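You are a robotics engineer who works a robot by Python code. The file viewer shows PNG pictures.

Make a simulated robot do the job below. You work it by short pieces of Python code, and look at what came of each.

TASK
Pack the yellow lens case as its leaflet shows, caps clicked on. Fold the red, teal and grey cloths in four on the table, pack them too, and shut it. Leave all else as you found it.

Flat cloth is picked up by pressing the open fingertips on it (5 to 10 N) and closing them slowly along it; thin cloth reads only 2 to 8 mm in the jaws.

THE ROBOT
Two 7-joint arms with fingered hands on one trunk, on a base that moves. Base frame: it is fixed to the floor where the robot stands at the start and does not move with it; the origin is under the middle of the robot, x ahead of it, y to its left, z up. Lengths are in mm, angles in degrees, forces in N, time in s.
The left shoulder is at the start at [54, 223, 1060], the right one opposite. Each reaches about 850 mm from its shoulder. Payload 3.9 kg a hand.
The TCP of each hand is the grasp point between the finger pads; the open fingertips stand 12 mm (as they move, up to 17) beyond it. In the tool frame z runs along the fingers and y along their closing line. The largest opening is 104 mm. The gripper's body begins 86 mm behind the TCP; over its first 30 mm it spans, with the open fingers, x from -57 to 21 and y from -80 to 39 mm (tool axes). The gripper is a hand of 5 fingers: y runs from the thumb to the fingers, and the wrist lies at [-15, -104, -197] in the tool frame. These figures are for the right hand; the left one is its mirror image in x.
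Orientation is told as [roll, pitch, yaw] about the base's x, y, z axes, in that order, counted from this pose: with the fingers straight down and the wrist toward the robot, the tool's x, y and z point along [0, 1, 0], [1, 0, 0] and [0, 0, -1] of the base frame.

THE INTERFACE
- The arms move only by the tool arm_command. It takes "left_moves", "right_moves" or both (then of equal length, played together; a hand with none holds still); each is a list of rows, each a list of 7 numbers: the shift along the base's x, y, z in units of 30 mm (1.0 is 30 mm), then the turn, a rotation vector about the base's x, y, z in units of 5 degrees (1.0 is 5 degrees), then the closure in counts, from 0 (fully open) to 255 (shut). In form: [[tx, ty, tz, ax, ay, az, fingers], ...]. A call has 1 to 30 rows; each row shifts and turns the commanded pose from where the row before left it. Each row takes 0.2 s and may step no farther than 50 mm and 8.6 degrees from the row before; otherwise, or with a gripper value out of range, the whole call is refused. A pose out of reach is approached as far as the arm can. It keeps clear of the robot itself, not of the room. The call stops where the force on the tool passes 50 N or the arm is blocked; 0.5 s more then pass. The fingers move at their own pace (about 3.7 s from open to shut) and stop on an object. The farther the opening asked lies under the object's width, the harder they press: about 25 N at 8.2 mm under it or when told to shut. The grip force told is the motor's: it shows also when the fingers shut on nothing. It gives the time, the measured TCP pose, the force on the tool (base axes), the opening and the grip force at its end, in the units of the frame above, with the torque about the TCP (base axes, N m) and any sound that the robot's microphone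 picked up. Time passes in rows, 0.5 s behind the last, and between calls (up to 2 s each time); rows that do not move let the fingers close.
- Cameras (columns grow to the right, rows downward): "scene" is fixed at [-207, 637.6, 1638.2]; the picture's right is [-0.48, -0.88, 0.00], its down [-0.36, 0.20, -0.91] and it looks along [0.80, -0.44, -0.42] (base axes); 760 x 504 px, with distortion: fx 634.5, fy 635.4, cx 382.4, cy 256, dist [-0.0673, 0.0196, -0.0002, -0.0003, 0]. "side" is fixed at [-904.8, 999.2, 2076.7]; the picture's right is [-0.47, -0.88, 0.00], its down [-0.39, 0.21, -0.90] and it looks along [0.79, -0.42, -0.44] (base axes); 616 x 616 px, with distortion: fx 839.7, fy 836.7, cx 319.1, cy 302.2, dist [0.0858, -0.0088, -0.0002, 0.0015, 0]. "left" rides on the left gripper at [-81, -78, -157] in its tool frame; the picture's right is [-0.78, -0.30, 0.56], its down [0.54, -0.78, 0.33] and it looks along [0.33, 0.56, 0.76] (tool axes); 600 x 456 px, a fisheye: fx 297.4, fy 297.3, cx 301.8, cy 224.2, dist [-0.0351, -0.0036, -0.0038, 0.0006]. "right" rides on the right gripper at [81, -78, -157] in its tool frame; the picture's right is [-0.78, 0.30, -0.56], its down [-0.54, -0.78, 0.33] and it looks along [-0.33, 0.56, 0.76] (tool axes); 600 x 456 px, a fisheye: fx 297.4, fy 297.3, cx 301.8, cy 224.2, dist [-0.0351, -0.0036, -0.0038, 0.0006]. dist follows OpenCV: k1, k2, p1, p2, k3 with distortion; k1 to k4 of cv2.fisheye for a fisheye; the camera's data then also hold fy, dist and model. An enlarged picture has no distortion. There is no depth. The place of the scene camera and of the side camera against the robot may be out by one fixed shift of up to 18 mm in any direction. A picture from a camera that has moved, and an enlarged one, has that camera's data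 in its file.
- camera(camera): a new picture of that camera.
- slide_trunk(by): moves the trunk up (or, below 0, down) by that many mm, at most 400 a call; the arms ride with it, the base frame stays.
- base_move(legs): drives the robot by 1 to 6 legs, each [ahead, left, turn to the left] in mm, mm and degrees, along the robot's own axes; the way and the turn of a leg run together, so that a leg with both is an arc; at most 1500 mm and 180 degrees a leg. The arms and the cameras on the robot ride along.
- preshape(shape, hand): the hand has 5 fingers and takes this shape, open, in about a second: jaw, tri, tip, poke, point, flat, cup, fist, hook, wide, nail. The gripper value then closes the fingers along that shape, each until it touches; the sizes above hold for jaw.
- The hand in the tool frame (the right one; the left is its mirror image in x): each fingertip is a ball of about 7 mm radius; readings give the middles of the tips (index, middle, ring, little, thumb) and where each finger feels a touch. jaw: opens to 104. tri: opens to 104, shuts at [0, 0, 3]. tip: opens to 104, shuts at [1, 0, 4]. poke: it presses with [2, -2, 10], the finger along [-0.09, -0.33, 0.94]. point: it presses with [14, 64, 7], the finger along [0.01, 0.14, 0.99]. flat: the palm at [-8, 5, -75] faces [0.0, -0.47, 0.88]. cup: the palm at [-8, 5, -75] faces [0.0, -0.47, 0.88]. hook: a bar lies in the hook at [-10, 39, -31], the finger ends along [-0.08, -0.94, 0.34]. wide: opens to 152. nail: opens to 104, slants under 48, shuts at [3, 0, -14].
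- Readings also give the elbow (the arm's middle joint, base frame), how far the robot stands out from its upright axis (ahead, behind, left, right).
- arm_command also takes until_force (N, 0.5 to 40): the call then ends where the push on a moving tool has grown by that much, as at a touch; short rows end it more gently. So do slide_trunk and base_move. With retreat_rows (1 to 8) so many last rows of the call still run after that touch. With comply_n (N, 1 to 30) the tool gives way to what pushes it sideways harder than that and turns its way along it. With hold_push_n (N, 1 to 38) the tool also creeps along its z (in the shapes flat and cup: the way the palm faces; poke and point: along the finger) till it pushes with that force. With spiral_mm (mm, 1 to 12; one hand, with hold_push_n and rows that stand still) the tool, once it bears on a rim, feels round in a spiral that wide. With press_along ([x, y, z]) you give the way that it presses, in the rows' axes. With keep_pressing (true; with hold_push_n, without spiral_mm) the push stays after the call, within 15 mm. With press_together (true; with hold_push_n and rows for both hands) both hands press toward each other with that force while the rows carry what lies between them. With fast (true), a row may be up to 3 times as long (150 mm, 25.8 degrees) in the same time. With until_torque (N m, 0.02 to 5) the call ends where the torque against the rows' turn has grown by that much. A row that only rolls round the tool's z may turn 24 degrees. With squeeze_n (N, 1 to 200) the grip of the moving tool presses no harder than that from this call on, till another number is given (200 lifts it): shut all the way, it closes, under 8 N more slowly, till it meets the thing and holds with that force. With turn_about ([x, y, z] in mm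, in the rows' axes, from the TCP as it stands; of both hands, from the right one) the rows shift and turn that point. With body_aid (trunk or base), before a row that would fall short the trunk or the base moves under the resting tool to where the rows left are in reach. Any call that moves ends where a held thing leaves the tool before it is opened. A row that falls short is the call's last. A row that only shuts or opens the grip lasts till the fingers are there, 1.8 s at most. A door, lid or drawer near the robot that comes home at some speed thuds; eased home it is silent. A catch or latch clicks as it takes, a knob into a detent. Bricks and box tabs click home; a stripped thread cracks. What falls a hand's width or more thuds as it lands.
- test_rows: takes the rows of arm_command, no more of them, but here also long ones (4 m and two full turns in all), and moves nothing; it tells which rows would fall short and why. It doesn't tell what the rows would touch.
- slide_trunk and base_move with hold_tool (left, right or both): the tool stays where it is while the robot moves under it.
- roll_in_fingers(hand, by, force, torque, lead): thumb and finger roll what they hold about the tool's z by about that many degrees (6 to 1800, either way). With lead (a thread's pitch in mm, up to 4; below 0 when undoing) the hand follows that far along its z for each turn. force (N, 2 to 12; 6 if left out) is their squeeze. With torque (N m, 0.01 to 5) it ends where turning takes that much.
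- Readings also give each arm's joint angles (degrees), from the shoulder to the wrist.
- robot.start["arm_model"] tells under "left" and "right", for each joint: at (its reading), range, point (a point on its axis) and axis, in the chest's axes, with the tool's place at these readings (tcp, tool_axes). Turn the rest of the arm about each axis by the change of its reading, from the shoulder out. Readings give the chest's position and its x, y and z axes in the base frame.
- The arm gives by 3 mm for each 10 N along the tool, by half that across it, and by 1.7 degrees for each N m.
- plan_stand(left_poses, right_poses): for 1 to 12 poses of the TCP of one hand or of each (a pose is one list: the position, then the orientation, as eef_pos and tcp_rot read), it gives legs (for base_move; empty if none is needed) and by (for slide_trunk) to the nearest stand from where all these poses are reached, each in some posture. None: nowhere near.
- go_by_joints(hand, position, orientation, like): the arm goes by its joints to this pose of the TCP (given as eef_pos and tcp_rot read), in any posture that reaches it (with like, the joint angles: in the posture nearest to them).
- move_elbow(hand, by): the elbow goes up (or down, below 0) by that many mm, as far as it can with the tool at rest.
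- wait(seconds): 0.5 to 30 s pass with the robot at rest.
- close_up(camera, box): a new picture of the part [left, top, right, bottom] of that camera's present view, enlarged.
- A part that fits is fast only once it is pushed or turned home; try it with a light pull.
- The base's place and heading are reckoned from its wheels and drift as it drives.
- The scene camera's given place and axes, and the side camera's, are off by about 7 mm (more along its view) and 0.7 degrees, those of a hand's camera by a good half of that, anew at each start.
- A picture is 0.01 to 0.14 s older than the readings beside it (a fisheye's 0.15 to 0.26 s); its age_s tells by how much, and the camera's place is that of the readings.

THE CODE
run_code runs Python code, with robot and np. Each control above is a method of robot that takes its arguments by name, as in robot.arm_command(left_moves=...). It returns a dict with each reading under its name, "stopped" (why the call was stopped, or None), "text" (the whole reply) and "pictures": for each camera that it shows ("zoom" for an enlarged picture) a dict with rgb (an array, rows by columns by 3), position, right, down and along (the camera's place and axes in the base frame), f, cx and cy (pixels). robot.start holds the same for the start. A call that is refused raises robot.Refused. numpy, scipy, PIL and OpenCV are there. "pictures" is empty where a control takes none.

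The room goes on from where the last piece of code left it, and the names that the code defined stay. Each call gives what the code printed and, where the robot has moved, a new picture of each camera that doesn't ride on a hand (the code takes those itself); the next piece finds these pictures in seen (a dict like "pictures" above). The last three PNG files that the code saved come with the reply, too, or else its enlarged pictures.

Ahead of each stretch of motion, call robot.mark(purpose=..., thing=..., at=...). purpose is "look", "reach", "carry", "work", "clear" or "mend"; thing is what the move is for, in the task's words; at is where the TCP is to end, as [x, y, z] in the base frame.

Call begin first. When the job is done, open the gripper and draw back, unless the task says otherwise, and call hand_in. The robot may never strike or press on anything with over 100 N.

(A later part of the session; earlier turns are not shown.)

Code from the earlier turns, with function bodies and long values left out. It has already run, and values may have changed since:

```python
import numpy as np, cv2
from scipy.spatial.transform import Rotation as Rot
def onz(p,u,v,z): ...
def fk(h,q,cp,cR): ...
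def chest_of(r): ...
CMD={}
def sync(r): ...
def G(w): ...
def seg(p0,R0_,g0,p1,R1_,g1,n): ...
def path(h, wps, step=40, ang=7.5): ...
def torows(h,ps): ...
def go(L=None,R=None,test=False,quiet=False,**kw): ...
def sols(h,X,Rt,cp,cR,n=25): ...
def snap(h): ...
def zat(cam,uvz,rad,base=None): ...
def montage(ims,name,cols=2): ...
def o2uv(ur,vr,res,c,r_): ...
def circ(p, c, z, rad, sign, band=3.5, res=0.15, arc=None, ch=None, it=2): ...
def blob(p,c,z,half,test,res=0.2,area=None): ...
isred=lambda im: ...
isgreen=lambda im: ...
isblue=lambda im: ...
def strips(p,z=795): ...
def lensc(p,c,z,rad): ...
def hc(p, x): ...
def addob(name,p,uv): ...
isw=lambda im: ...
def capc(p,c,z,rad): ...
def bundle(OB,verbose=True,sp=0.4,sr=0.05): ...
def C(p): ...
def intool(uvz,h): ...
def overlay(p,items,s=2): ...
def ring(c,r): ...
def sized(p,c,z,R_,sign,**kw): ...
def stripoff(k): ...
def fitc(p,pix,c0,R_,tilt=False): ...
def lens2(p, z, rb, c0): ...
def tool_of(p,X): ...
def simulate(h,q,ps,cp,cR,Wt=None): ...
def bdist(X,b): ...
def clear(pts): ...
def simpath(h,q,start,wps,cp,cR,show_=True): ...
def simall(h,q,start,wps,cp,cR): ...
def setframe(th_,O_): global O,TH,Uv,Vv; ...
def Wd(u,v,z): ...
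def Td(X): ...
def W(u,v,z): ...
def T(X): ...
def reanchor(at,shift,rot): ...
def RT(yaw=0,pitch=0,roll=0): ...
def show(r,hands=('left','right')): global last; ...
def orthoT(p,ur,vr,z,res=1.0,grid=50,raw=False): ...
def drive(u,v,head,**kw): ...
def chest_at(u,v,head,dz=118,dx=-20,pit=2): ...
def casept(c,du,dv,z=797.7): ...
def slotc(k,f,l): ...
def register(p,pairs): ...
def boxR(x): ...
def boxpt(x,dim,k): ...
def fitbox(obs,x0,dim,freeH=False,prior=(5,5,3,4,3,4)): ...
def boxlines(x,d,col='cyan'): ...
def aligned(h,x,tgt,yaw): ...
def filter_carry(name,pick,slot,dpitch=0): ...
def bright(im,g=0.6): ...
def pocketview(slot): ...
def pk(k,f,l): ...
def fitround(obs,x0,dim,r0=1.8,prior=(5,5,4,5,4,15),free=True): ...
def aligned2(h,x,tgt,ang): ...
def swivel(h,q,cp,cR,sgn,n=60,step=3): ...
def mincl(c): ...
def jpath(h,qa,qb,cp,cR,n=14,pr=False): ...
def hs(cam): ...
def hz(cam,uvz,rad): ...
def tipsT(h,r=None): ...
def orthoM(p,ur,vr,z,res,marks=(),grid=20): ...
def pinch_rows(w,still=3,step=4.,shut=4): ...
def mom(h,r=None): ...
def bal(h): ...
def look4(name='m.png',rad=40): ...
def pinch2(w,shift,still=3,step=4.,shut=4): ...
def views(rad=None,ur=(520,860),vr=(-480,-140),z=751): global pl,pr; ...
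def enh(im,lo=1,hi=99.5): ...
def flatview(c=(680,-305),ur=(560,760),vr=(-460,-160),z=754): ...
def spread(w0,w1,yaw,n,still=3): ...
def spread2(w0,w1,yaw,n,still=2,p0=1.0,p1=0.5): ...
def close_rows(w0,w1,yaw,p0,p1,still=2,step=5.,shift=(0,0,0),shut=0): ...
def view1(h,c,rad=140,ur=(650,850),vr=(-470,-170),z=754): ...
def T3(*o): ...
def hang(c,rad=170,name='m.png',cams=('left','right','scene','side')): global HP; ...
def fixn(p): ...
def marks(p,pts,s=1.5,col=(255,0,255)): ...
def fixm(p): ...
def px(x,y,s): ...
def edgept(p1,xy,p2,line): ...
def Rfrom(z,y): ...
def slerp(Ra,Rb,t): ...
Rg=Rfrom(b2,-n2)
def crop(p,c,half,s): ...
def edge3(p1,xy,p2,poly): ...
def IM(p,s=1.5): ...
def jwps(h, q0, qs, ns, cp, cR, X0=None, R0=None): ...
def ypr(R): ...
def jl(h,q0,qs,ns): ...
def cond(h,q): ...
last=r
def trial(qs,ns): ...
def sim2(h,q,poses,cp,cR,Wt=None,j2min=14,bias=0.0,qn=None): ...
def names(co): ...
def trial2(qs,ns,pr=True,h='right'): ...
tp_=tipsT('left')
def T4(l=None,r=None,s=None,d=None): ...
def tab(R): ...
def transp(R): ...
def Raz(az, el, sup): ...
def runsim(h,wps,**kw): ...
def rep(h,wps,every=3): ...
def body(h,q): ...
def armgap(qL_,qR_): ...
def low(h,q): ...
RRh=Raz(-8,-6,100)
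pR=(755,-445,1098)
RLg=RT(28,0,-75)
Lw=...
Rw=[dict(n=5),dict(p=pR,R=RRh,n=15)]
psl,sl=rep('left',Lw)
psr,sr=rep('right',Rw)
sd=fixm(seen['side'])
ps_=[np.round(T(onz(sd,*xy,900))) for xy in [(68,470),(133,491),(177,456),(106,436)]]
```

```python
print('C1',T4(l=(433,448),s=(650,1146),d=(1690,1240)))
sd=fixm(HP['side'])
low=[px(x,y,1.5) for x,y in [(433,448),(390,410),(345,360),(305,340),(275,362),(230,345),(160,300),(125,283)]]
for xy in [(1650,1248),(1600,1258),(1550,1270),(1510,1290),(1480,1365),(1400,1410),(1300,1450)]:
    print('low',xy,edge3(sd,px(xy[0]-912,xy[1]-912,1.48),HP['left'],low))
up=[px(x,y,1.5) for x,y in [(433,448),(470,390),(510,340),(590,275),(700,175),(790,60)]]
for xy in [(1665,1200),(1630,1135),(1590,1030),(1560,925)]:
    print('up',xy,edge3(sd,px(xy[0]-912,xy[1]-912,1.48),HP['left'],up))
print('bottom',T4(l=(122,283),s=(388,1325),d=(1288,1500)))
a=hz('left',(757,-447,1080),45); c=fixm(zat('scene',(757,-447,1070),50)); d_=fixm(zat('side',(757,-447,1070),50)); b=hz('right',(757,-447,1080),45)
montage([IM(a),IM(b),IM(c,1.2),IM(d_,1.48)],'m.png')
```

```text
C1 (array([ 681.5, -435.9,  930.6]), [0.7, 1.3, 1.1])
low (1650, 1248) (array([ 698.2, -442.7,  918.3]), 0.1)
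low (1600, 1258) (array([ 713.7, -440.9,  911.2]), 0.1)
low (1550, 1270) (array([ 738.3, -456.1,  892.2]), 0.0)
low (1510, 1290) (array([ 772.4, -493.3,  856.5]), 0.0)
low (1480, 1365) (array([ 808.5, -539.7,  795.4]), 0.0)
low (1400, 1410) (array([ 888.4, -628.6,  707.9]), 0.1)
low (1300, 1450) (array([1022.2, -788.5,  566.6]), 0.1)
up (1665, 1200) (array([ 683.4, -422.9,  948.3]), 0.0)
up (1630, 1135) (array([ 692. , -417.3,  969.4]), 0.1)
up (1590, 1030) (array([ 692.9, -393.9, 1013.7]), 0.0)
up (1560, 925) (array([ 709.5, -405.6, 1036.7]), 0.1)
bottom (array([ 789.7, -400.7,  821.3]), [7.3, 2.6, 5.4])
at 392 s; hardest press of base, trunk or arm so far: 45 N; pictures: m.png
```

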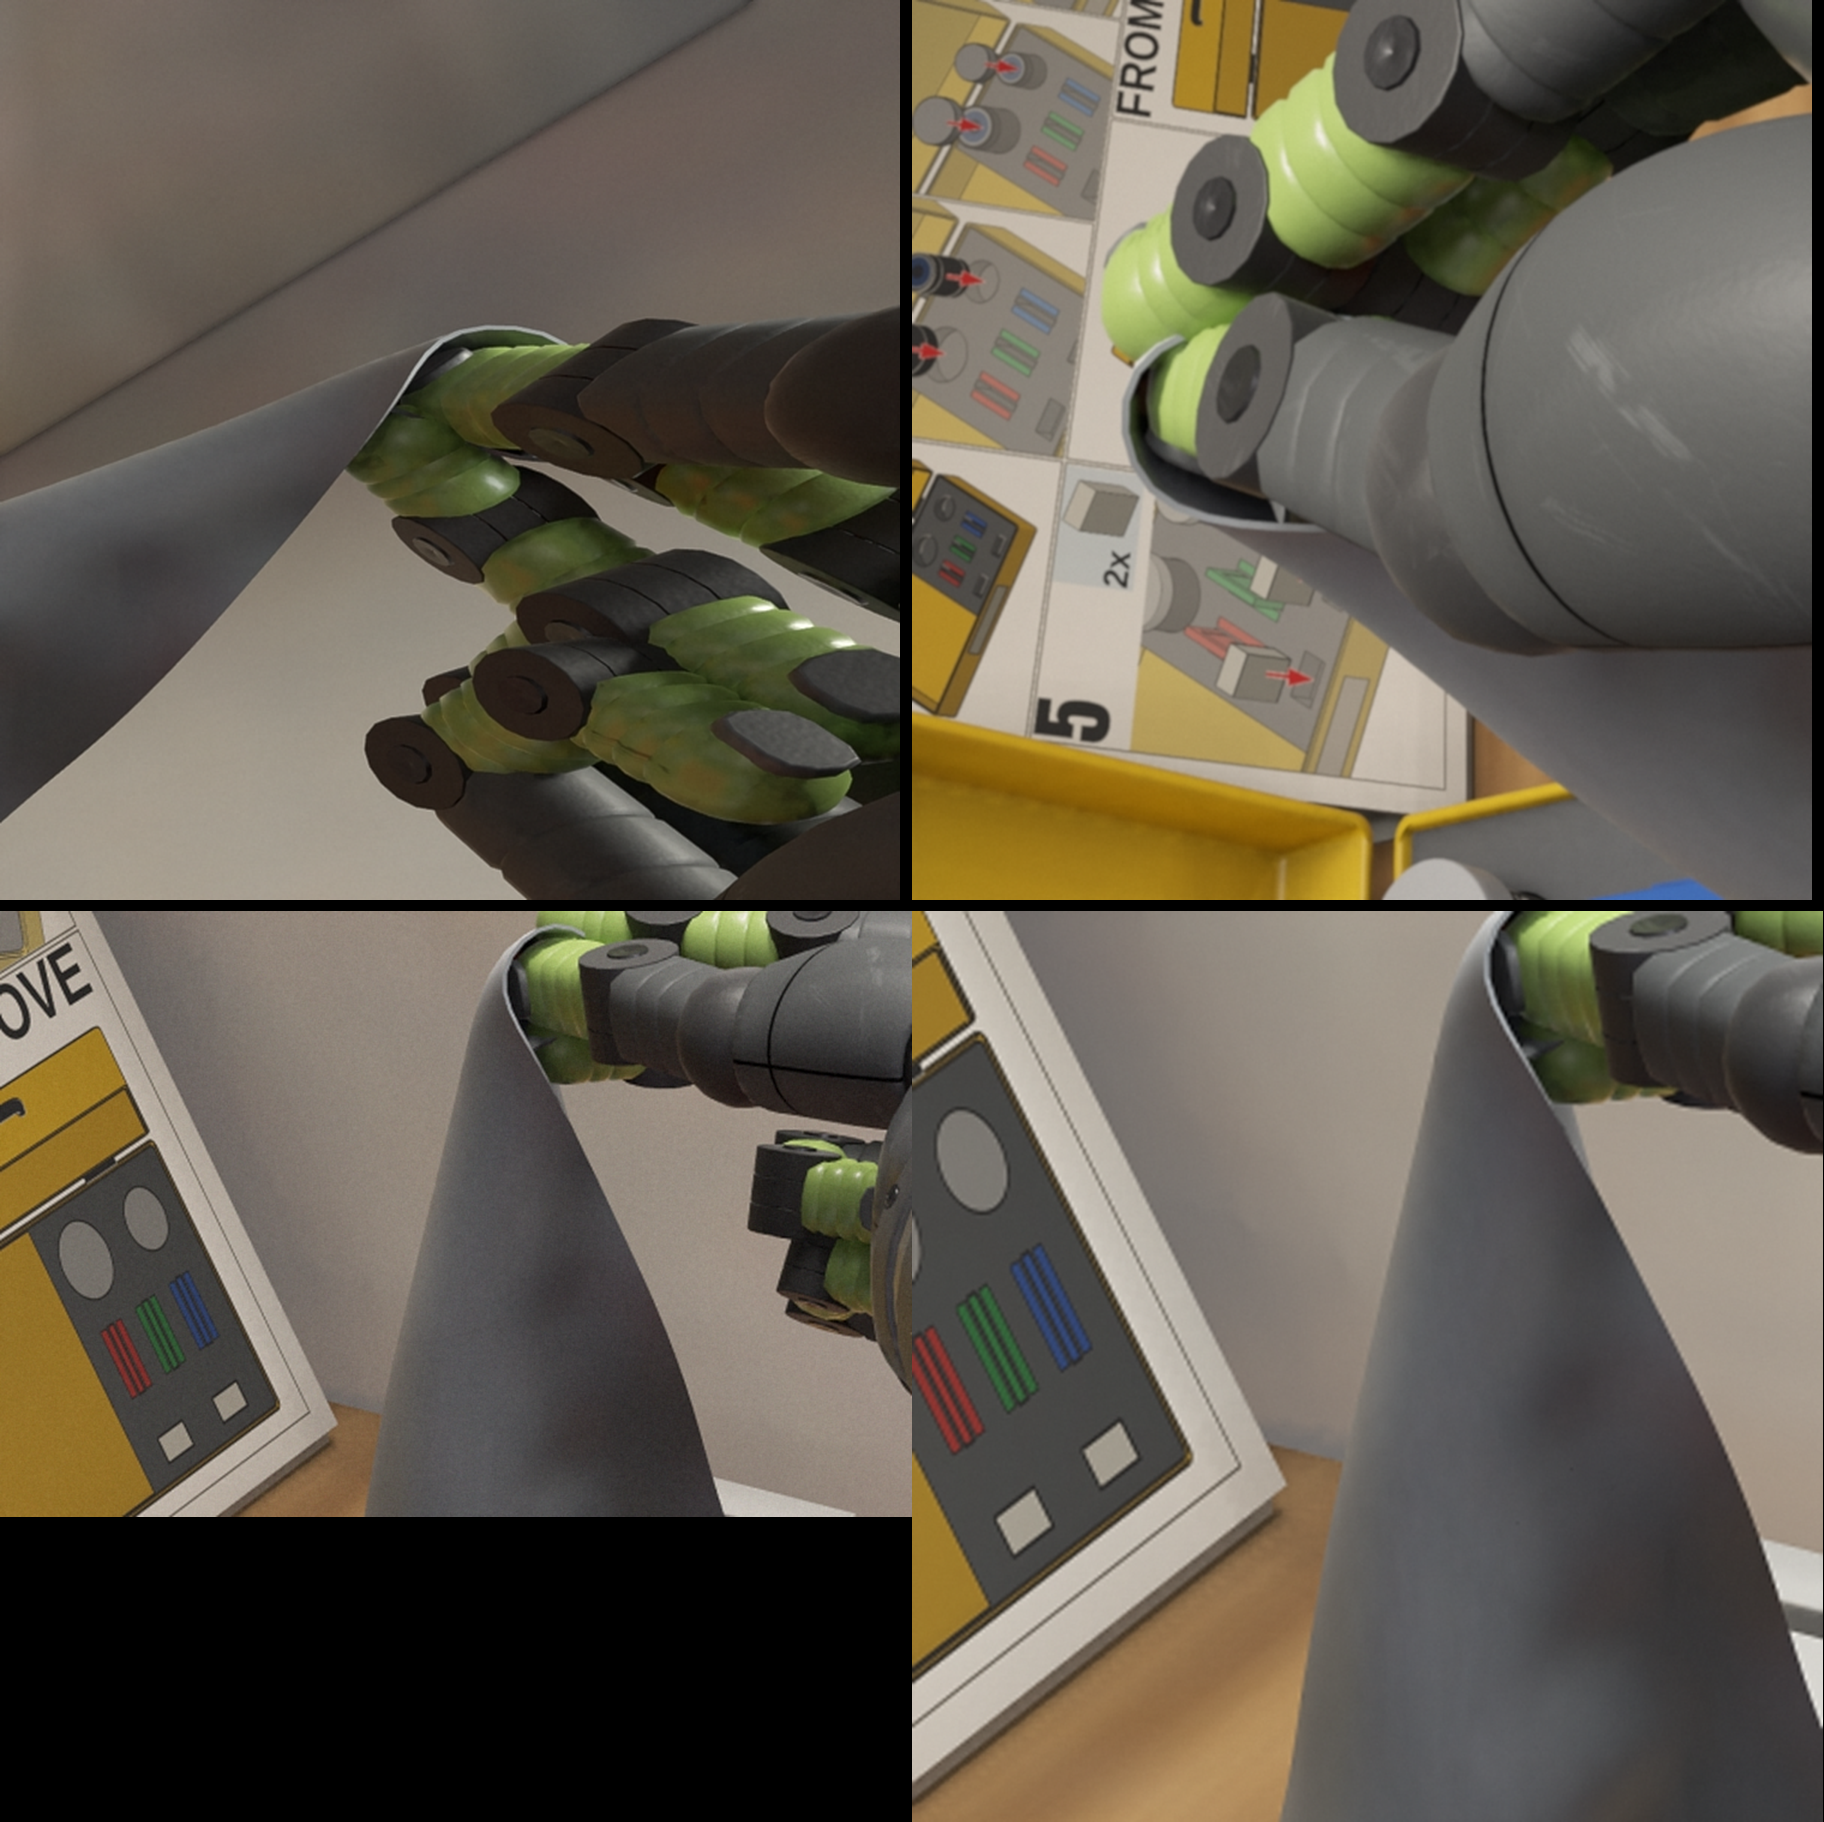

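```python
def devel(R):
    Rt=tab(R); g=Rt.T@np.array([0,0,-1.]); z=np.array([0,0,1.])
    dd=z-g; c=np.array([dd[2],0,-dd[0]]); c/=np.linalg.norm(c)
    zp=z-c*(c@z); gp_=g-c*(c@g); th=np.arctan2(c@np.cross(zp,gp_),zp@gp_)
    Rf=Rot.from_rotvec(c*th).as_matrix(); n=Rt@Rf@np.array([0,-1.,0]); return round(np.degrees(np.arctan2(n[1],n[0]))%360)
print(devel(Rg),devel(RT(-12,-50,10)),devel(RRh))
for az,el,sup in [(0,-30,-45),(0,-30,-70),(0,-20,-90),(-20,-30,-60),(-20,-15,-75),(-30,-30,-45)]:
    R_=Raz(az,el,sup); print((az,el,sup),'opening',devel(R_))
    ps,s=runsim('right',[dict(p=(760,-450,1098),R=Raz(-12,-28,10)),dict(p=(770,-410,1098),R=R_)],j2min=-25)
    print('   rows',len(ps),'q',np.round(s[-1][0]),'elb',np.round(s[-1][1]),'minV',round(min(x[1][1] for x in s)),'cond',round(min(cond('right',x[0]) for x in s),2),'wr',np.round(T(fk('right',s[-1][0],*chest_of(last))[2][5])))
```

```text
307 189 272
(0, -30, -45) opening 135
   rows 22 q [ 76.  49. -77. 113.   6. -23.  36.] elb [ 347. -701. 1122.] minV -701 cond 0.27 wr [ 568. -495. 1142.]
(0, -30, -70) opening 110
   rows 25 q [ 106.   48. -110.  107.   22.   -7.   20.] elb [ 355. -698. 1233.] minV -708 cond 0.23 wr [ 588. -513. 1178.]
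(0, -20, -90) opening 90
   rows 28 q [ 113.   46. -118.  107.    5.   -2.   18.] elb [ 357. -691. 1260.] minV -710 cond 0.25 wr [ 590. -515. 1180.]
(-20, -30, -60) opening 100
   rows 22 q [ 74.  42. -72. 117.  11. -49.  19.] elb [ 381. -677. 1108.] minV -677 cond 0.37 wr [ 558. -437. 1163.]
(-20, -15, -75) opening 85
   rows 25 q [ 77.  44. -81. 118.  -1. -42.  12.] elb [ 372. -686. 1120.] minV -686 cond 0.35 wr [ 552. -442. 1137.]
(-30, -30, -45) opening 105
   rows 20 q [ 62.  30. -63. 117.  -9. -70.  30.] elb [ 405. -628. 1044.] minV -628 cond 0.4 wr [ 552. -382. 1142.]
at 392 s; hardest press of base, trunk or arm so far: 45 N; pictures: none, as the robot has not moved
```

```python
def edge_clear(q):
    pts=fk('right',q,*chest_of(last))[2]; best=1e9
    for a_,b_,r_ in [(pts[1],pts[3],62),(pts[3],pts[5],55)]:
        for t in np.linspace(0,1,12):
            p=T(a_*(1-t)+b_*t); du=max(p[0]-517,0); dv=max(p[1]+645,0); dz=max(p[2]-1046,0)
            best=min(best,np.sqrt(du*du+dv*dv+dz*dz)-r_-(8 if t>0.8 and r_==62 else 0))
    return round(best)
for p in [(780,-430,1090),(770,-390,1090)]:
  for ypr_ in [(-20,-25,-20),(-35,-25,-10),(-20,-30,-30),(-10,-30,-30),(-30,-35,-20),(-45,-30,0)]:
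    R_=RT(*ypr_)
    ps,s=runsim('right',[dict(p=p,R=R_)],j2min=-25)
    g=tab(R_).T@np.array([0,0,-1.])
    print(p,ypr_,'g',np.round(g,2),'open',devel(R_),round(transp(R_)),'rows',len(ps),'q',np.round(s[-1][0]).astype(int),'err %.2f'%s[-1][2],'elb',np.round(s[-1][1]).astype(int),'clr',min(edge_clear(x[0]) for x in s))
print(edge_clear(np.array([38.7,32.3,-48.9,107.0,119.5,15.6,-20.4])))
```

```text
(780, -430, 1090) (-20, -25, -20) g [ 0.3 -0.4  0.8] open 83 156 rows 16 q [  62    3  -44   96  -15 -106   31] err 0.00 elb [ 474 -494 1028] clr 81
(780, -430, 1090) (-35, -25, -10) g [ 0.2 -0.4  0.9] open 102 143 rows 15 q [  61   -2  -40   93  -22 -109   40] err 0.00 elb [ 479 -468 1025] clr 107
(780, -430, 1090) (-20, -30, -30) g [ 0.4 -0.5  0.8] open 70 152 rows 17 q [  60    0  -48   93  -28 -106   29] err 0.00 elb [ 475 -476 1022] clr 99
(780, -430, 1090) (-10, -30, -30) g [ 0.4 -0.5  0.8] open 80 162 rows 17 q [  60    6  -49  100  -19 -101   27] err 0.00 elb [ 464 -510 1019] clr 65
(780, -430, 1090) (-30, -35, -20) g [ 0.3 -0.6  0.8] open 92 144 rows 15 q [  58   -1  -46   93  -34 -105   37] err 0.00 elb [ 470 -467 1010] clr 108
(780, -430, 1090) (-45, -30, 0) g [ 0.  -0.5  0.9] open 135 135 rows 13 q [  57   -3  -39   95  -30 -107   48] err 0.00 elb [ 469 -460 1007] clr 115
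(770, -390, 1090) (-20, -25, -20) g [ 0.3 -0.4  0.8] open 83 156 rows 16 q [  61   -2  -46   96  -19 -109   32] err 0.00 elb [ 480 -465 1026] clr 109
(770, -390, 1090) (-35, -25, -10) g [ 0.2 -0.4  0.9] open 102 143 rows 15 q [  60   -7  -42   92  -26 -112   40] err 0.00 elb [ 481 -439 1024] clr 134
(770, -390, 1090) (-20, -30, -30) g [ 0.4 -0.5  0.8] open 70 152 rows 17 q [  60   -5  -50   92  -32 -109   29] err 0.00 elb [ 479 -447 1020] clr 126
(770, -390, 1090) (-10, -30, -30) g [ 0.4 -0.5  0.8] open 80 162 rows 17 q [  59    1  -51  100  -23 -104   27] err 0.00 elb [ 471 -480 1016] clr 95
(770, -390, 1090) (-30, -35, -20) g [ 0.3 -0.6  0.8] open 92 144 rows 15 q [  57   -7  -48   92  -37 -108   37] err 0.00 elb [ 473 -438 1009] clr 136
(770, -390, 1090) (-45, -30, 0) g [ 0.  -0.5  0.9] open 135 135 rows 13 q [  56   -8  -42   95  -34 -110   49] err 0.00 elb [ 471 -431 1006] clr 143
-45
at 392 s; hardest press of base, trunk or arm so far: 45 N; pictures: none, as the robot has not moved
```

```python
Rs=RT(-30,-28,-18)
Rw=[dict(p=(765,-435,1090),R=Rs)]
psr,sr=runsim('right',Rw,j2min=-25); qL=np.array(last['left_joint angles'])
print(min(armgap(qL,x[0]) for x in sr),np.round(sr[-1][0]),min(edge_clear(x[0]) for x in sr))
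robot.mark(purpose='work',thing='grey cloth',at=[float(x) for x in W(765,-435,1090)])
go(R=Rw,test=True)
r=go(R=Rw)
hang((755,-420,920),170)
```

```text
(62, 'cam', 'fore') [  59.   -0.  -43.   96.  -26. -110.   35.] 99
15 rows: every row is in reach
right fingertips at the last pose, as now bent (base frame): [[888.0, 32.0, 1086.0], [883.0, 12.0, 1090.0], [847.0, 18.0, 1151.0], [842.0, 8.0, 1158.0], [882.0, 23.0, 1086.0]]
t 395.9 stopped: 
R UVz [ 764.8 -436.1 1090.6] ypr [-30.  -27.9 -18.1] F [0.4 0.2 0.7] w 0.0 gf 19.3 elb [ 479. -503. 1039.] q [  64.    4.  -49.   97.  -18. -113.   41.]
  > hardest press of base, trunk or arm so far: 45 N
  > stops so far: 1
at 400 s; hardest press of base, trunk or arm so far: 45 N; pictures: scene, side, m.png
```

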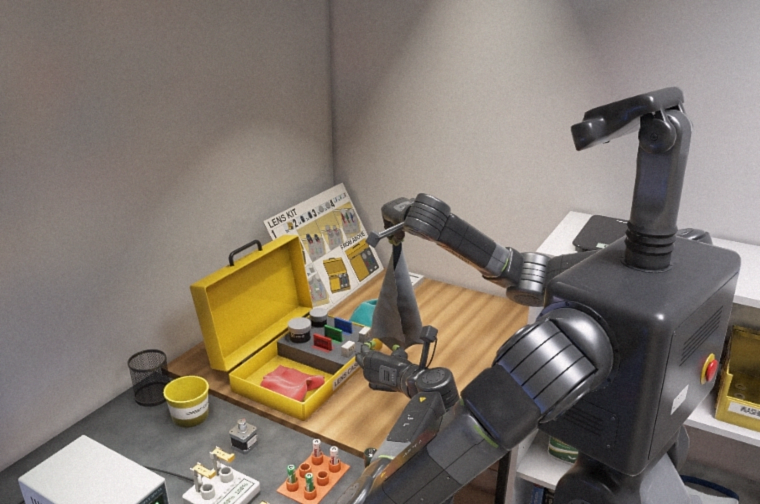

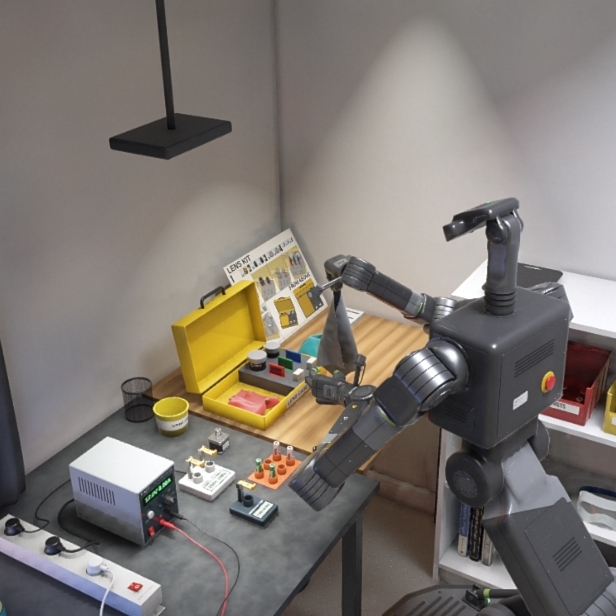

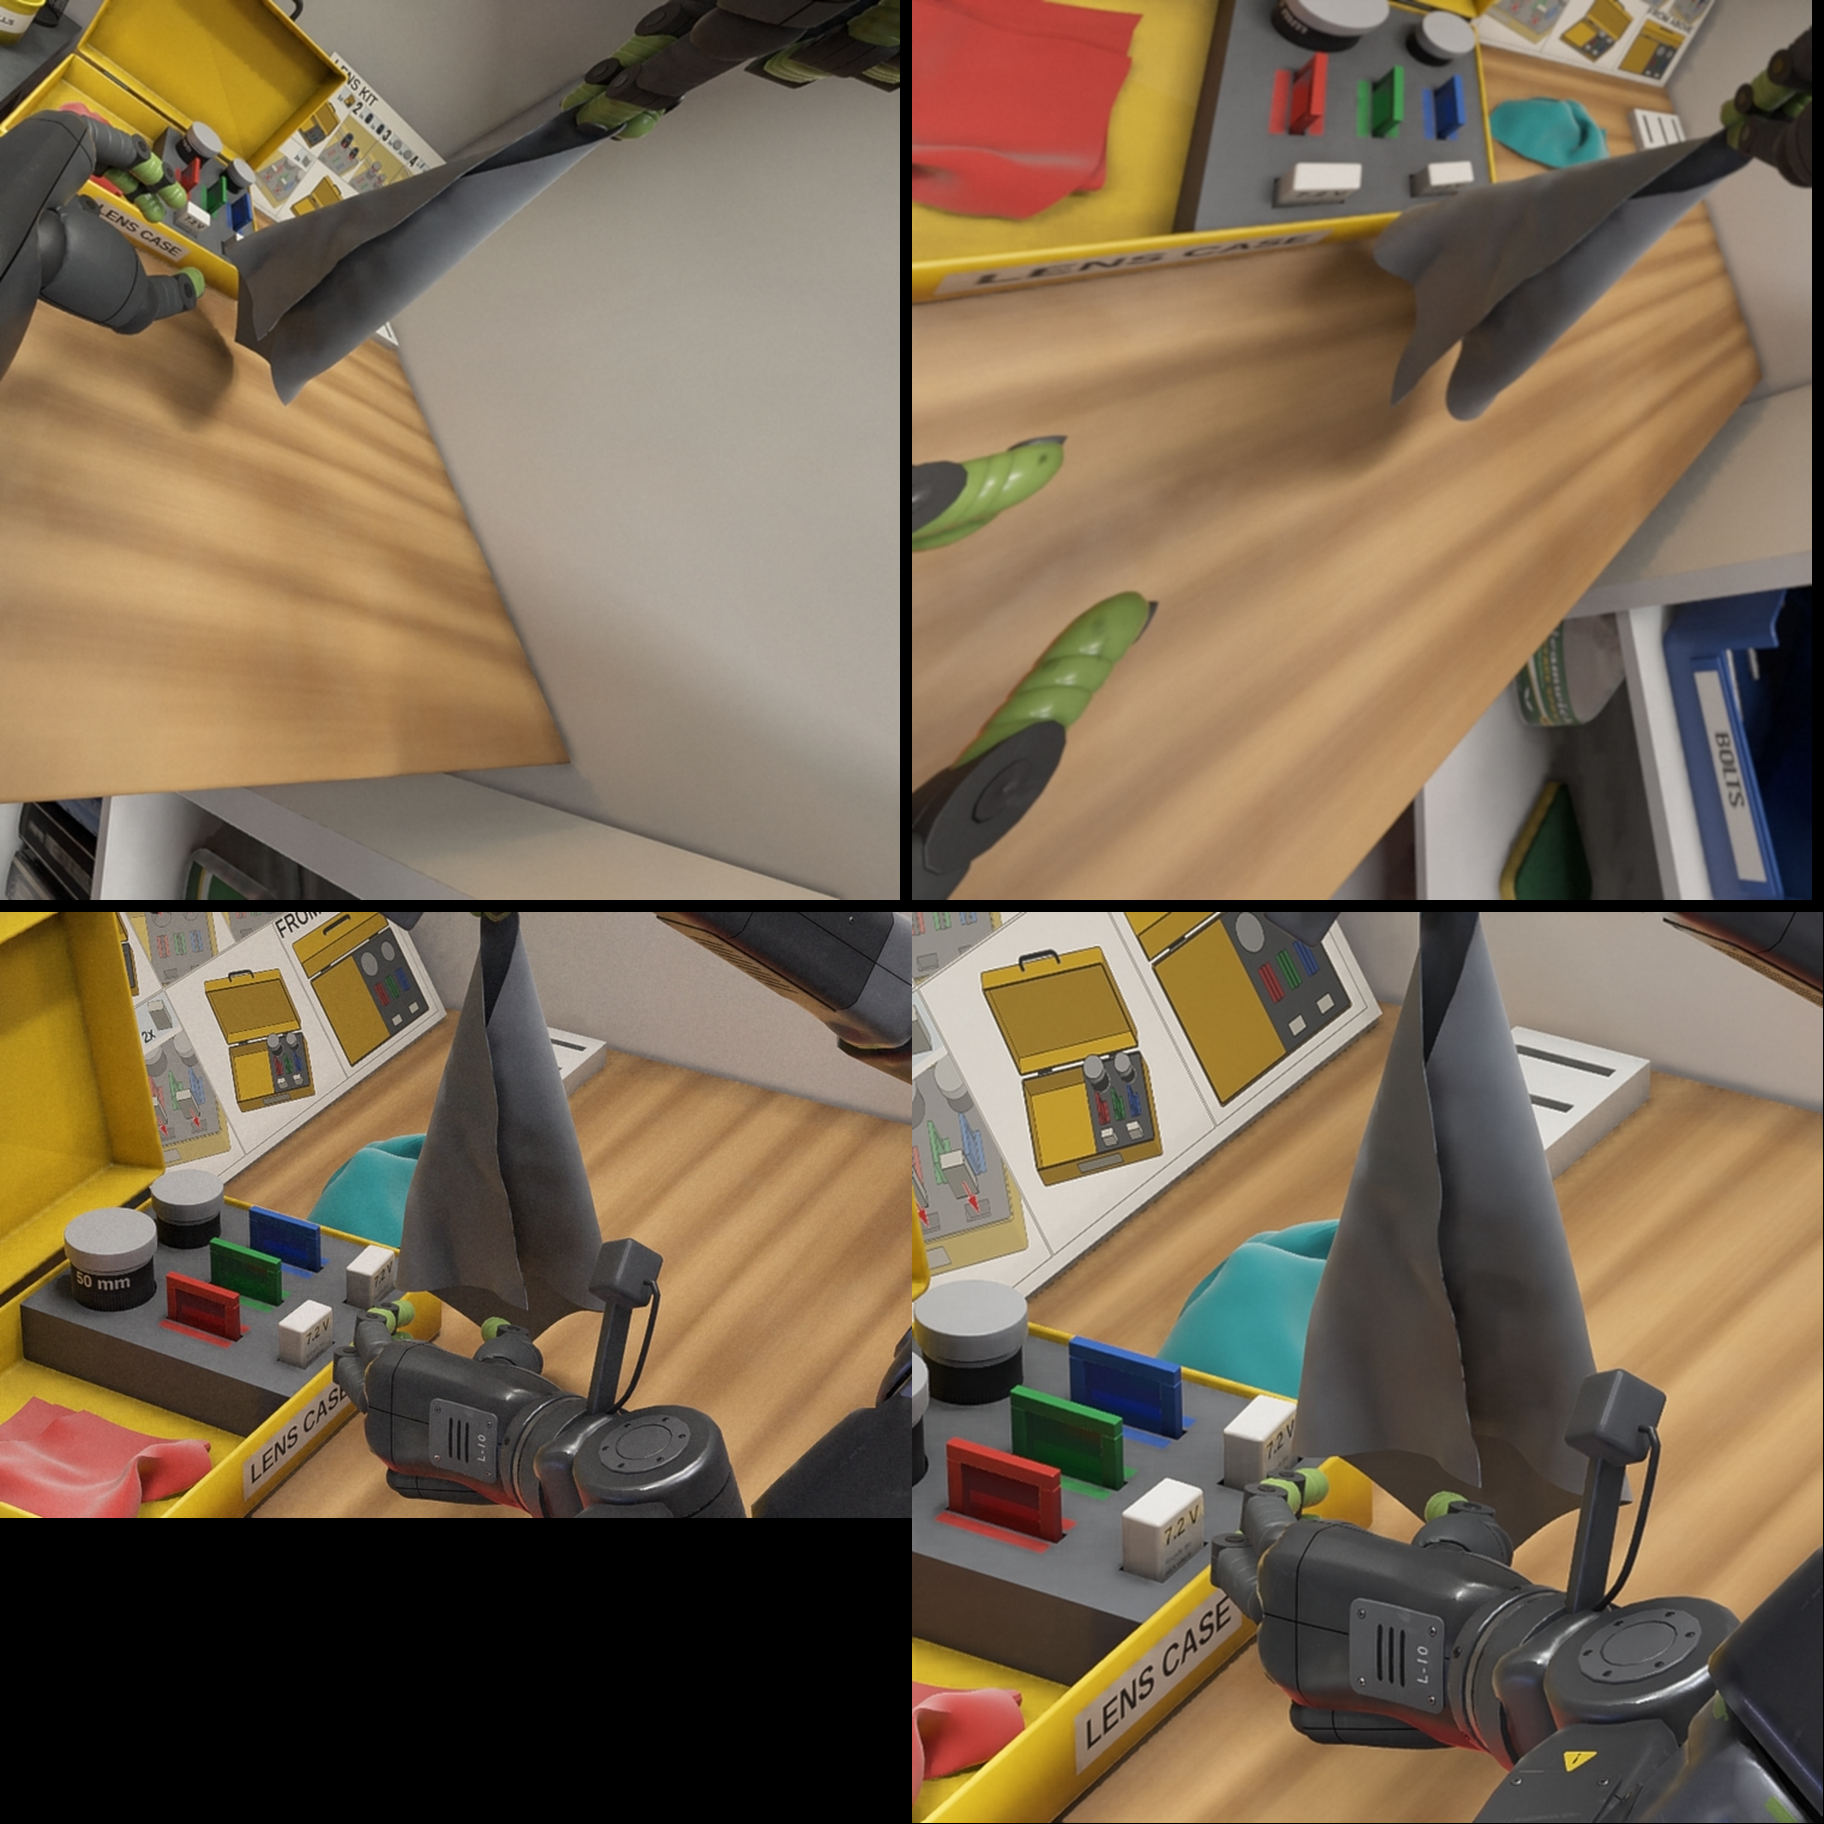

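```python
C1,e=T4(l=(258,340),r=(1393,405),s=(527,1310),d=(1480,1487)); print('C1',C1,e)
a=hz('left',tuple(C1+[0,0,15]),60); b=hz('right',tuple(C1+[0,0,15]),60); c=fixm(zat('scene',tuple(C1+[0,0,15]),70)); d_=fixm(zat('side',tuple(C1+[0,0,15]),70))
montage([marks(a,[C1]),marks(b,[C1]),marks(c,[C1],1.2),marks(d_,[C1],1.48)],'m.png')
```

```text
C1 [ 719.9 -401.   862.4] [9.0, 1.2, 0.8, 8.3]
at 402 s; hardest press of base, trunk or arm so far: 45 N; pictures: m.png
```

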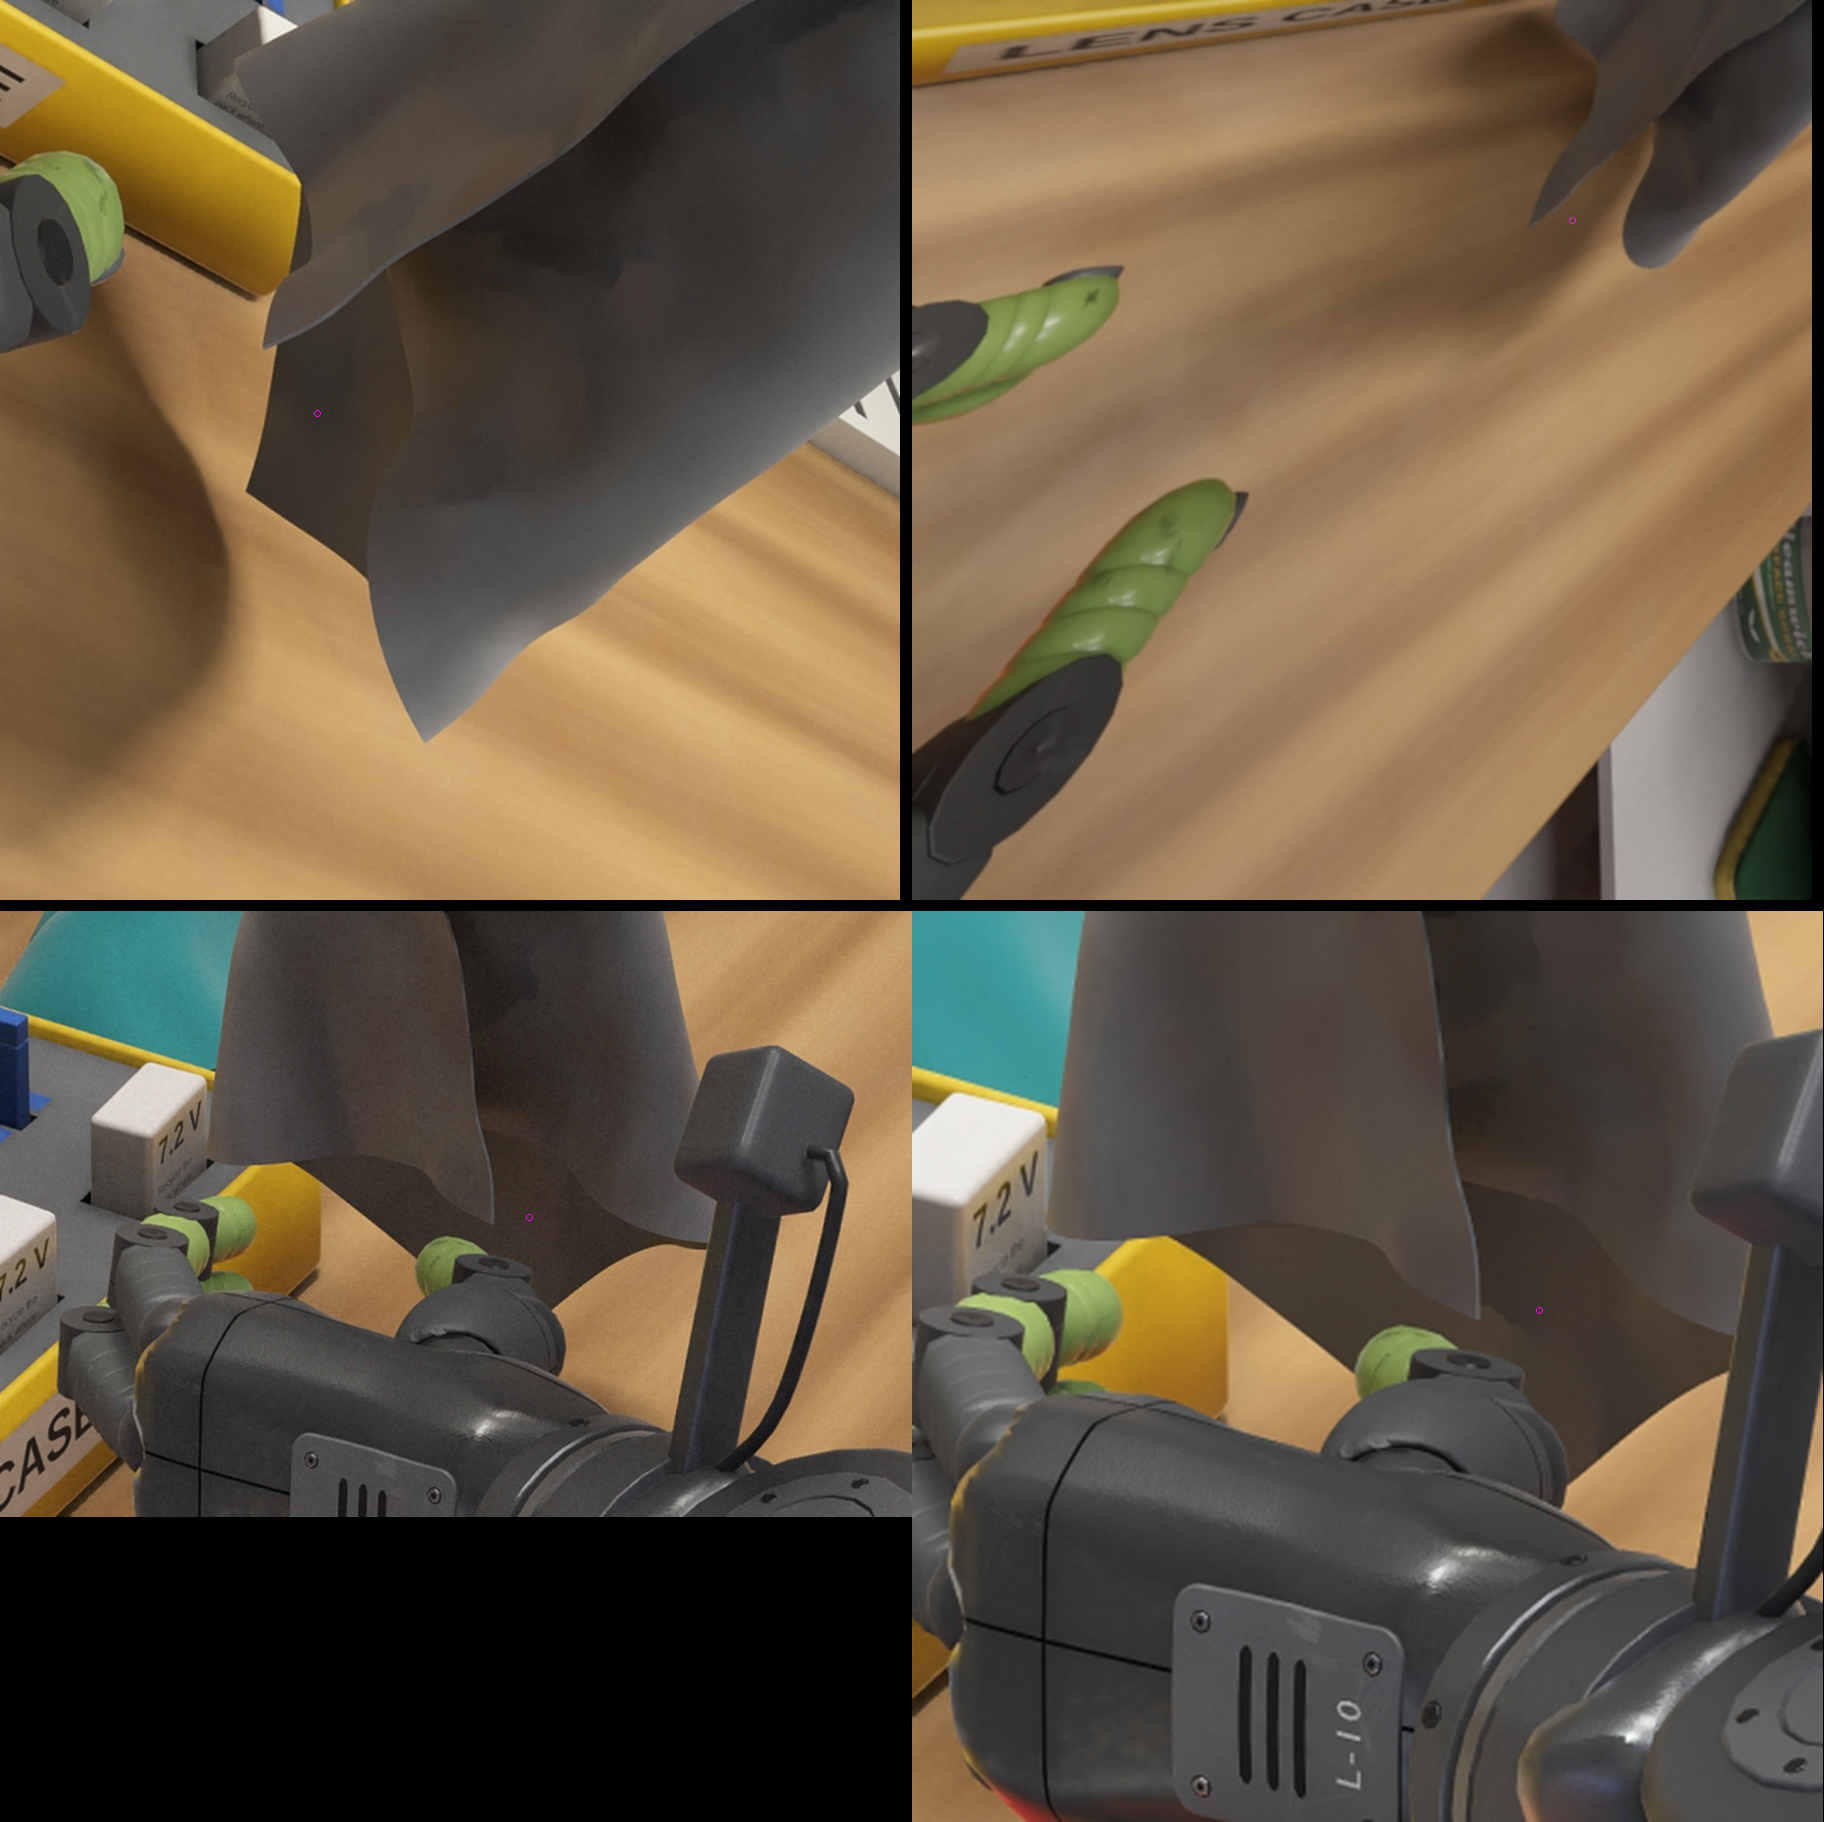

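```python
def T5(l=None,r=None,s=None,d=None):
    o=[]
    if l: o.append((a,*px(l[0],l[1],1.5)))
    if r: o.append((b,*px(r[0]-912,r[1],1.5)))
    if s: o.append((c,*px(s[0],s[1]-912,1.2)))
    if d: o.append((d_,*px(d[0]-912,d[1]-912,1.48)))
    return T3(*o)
C1,e=T5(l=(263,350),r=(1531,227),s=(493,1225),d=(1480,1320)); print(C1,e)
print('C2',T5(l=(425,743),r=(1640,262)), 'C3',T5(l=(247,491),d=(1568,1485)))
upR=[px(x-912,y,1.5) for x,y in [(1531,227),(1560,205),(1585,178),(1620,148),(1660,112),(1700,70),(1745,35),(1800,0)]]
upS=[px(x-912,y-912,1.48) for x,y in [(1480,1320),(1477,1250),(1465,1205),(1450,1150),(1443,1050),(1432,970),(1422,915)]]
for xy in [(330,318),(385,267),(480,210),(580,135),(680,45)]: print('up',edge3(a,px(*xy,1.5),b,upR),edge3(a,px(*xy,1.5),d_,upS)[0])
lowR=[px(x-912,y,1.5) for x,y in [(1531,227),(1545,180),(1565,150),(1590,115),(1597,65),(1565,30),(1556,0)]]
for xy in [(1440,1295),(1405,1268),(1375,1238),(1320,1224),(1250,1228),(1150,1238)]: print('low',edge3(d_,px(xy[0]-912,xy[1]-912,1.48),b,lowR))
```

```text
[ 723.  -386.6  866.7] [1.8, 0.5, 1.1, 0.7]
C2 (array([ 690.3, -439.1,  840. ]), [5.5, 5.5]) C3 (array([ 738.4, -441. ,  804.4]), [2.0, 2.0])
up (array([ 725.7, -388.9,  877.8]), 0.0) [ 722.  -384.5  881.7]
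up (array([ 728.2, -387.6,  891.6]), 0.0) [ 726.5 -385.6  893.2]
up (array([ 735.5, -395.3,  906.1]), 0.0) [ 732.8 -392.3  908.2]
up (array([ 740.3, -397.1,  925.7]), 0.0) [ 736.2 -392.4  928.4]
up (array([ 745.9, -397.2,  946. ]), 0.0) [ 714.  -357.4  960.2]
low (array([ 730.6, -388.2,  868.7]), 0.0)
low (array([ 738.6, -391.1,  869.6]), 0.0)
low (array([ 751.1, -403.4,  864.6]), 0.0)
low (array([ 764.9, -410.1,  859.4]), 0.1)
low (array([ 779. , -411.9,  853.3]), 0.1)
low (array([ 792.7, -404.2,  851. ]), 0.0)
at 402 s; hardest press of base, trunk or arm so far: 45 N; pictures: none, as the robot has not moved
```

```python
RLg=RT(35,0,-75); zt=Td(RLg[:,2]); gp=np.array([741,-396,885.])-3*zt
ad=np.array([np.cos(np.radians(-35)),np.sin(np.radians(-35)),0]); pre=gp-42*ad
Lw=[dict(p=tuple(pre),R=RLg,g=G(28),n=5),dict(p=tuple(gp),g=G(24),n=5)]
psl,sl=rep('left',Lw,every=5); qR=np.array(last['right_joint angles'])
print(armgap(sl[-1][0],qR),low('left',sl[-1][0]))
go(L=Lw,test=True)
robot.mark(purpose='reach',thing='grey cloth',at=[float(x) for x in W(*gp)])
r=go(L=Lw[:1])
a=hz('left',tuple(gp),60); b=hz('right',tuple(gp),60); c=fixm(zat('scene',tuple(gp),70)); d_=fixm(zat('side',tuple(gp),70))
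tp_=tipsT('left')+42*ad; M_=[C1,gp,tp_[0],tp_[1],tp_[4]]
montage([marks(a,M_),marks(b,M_),marks(c,M_,1.2),marks(d_,M_,1.48)],'m.png')
```

```text
l [ 705 -370  886] q [ 31  14 -70 101 -43 -72 159] elb [482  31 901] wr [ 508 -270  922] err 0.000 cond 0.42
l [ 739 -394  886] q [ 37  11 -72  93 -39 -70 162] elb [507   7 918] wr [ 542 -294  922] err 0.000 cond 0.42
Traceback (most recent call last):
  File "code198", line 5, in <module>
    print(armgap(sl[-1][0],qR),low('left',sl[-1][0]))
                               ~~~^^^^^^^^^^^^^^^^^^
TypeError: 'list' object is not callable
at 402 s; hardest press of base, trunk or arm so far: 45 N; pictures: none, as the robot has not moved
```

```python
def lowest(h,q): return min((round(float(T(a[0])[2]-a[1])),a[2],tuple(int(v) for v in T(a[0])[:2])) for a in body(h,q))
print(armgap(sl[-1][0],qR),lowest('left',sl[-1][0]),lowest('left',sl[4][0]))
go(L=Lw,test=True)
robot.mark(purpose='reach',thing='grey cloth',at=[float(x) for x in W(*gp)])
r=go(L=Lw[:1])
a=hz('left',tuple(gp),60); b=hz('right',tuple(gp),60); c=fixm(zat('scene',tuple(gp),70)); d_=fixm(zat('side',tuple(gp),70))
tp_=tipsT('left')+42*ad; M_=[C1,gp,tp_[0],tp_[1],tp_[4]]
montage([marks(a,M_),marks(b,M_),marks(c,M_,1.2),marks(d_,M_,1.48)],'m.png')
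```

```text
(75, 'cam', 'fore') (845, 'hand', (684, -332)) (841, 'upper', (481, 30))
10 rows: every row is in reach
left fingertips at the last pose, as now bent (base frame): [[855.0, 64.0, 894.0], [851.0, 66.0, 876.0], [782.0, 62.0, 876.0], [773.0, 64.0, 867.0], [833.0, 21.0, 885.0]]
t 404.1 stopped: 
L UVz [ 704.1 -369.1  885.8] ypr [ 34.7   0.3 -74.9] F [-1.2  0.9 -0.4] w 28.0 gf 0.0 elb [456.  28. 887.] q [ 25.  12. -64. 102. -46. -68. 154.]
  > hardest press of base, trunk or arm so far: 45 N
  > stops so far: 1
at 405 s; hardest press of base, trunk or arm so far: 45 N; pictures: scene, side, m.png
```

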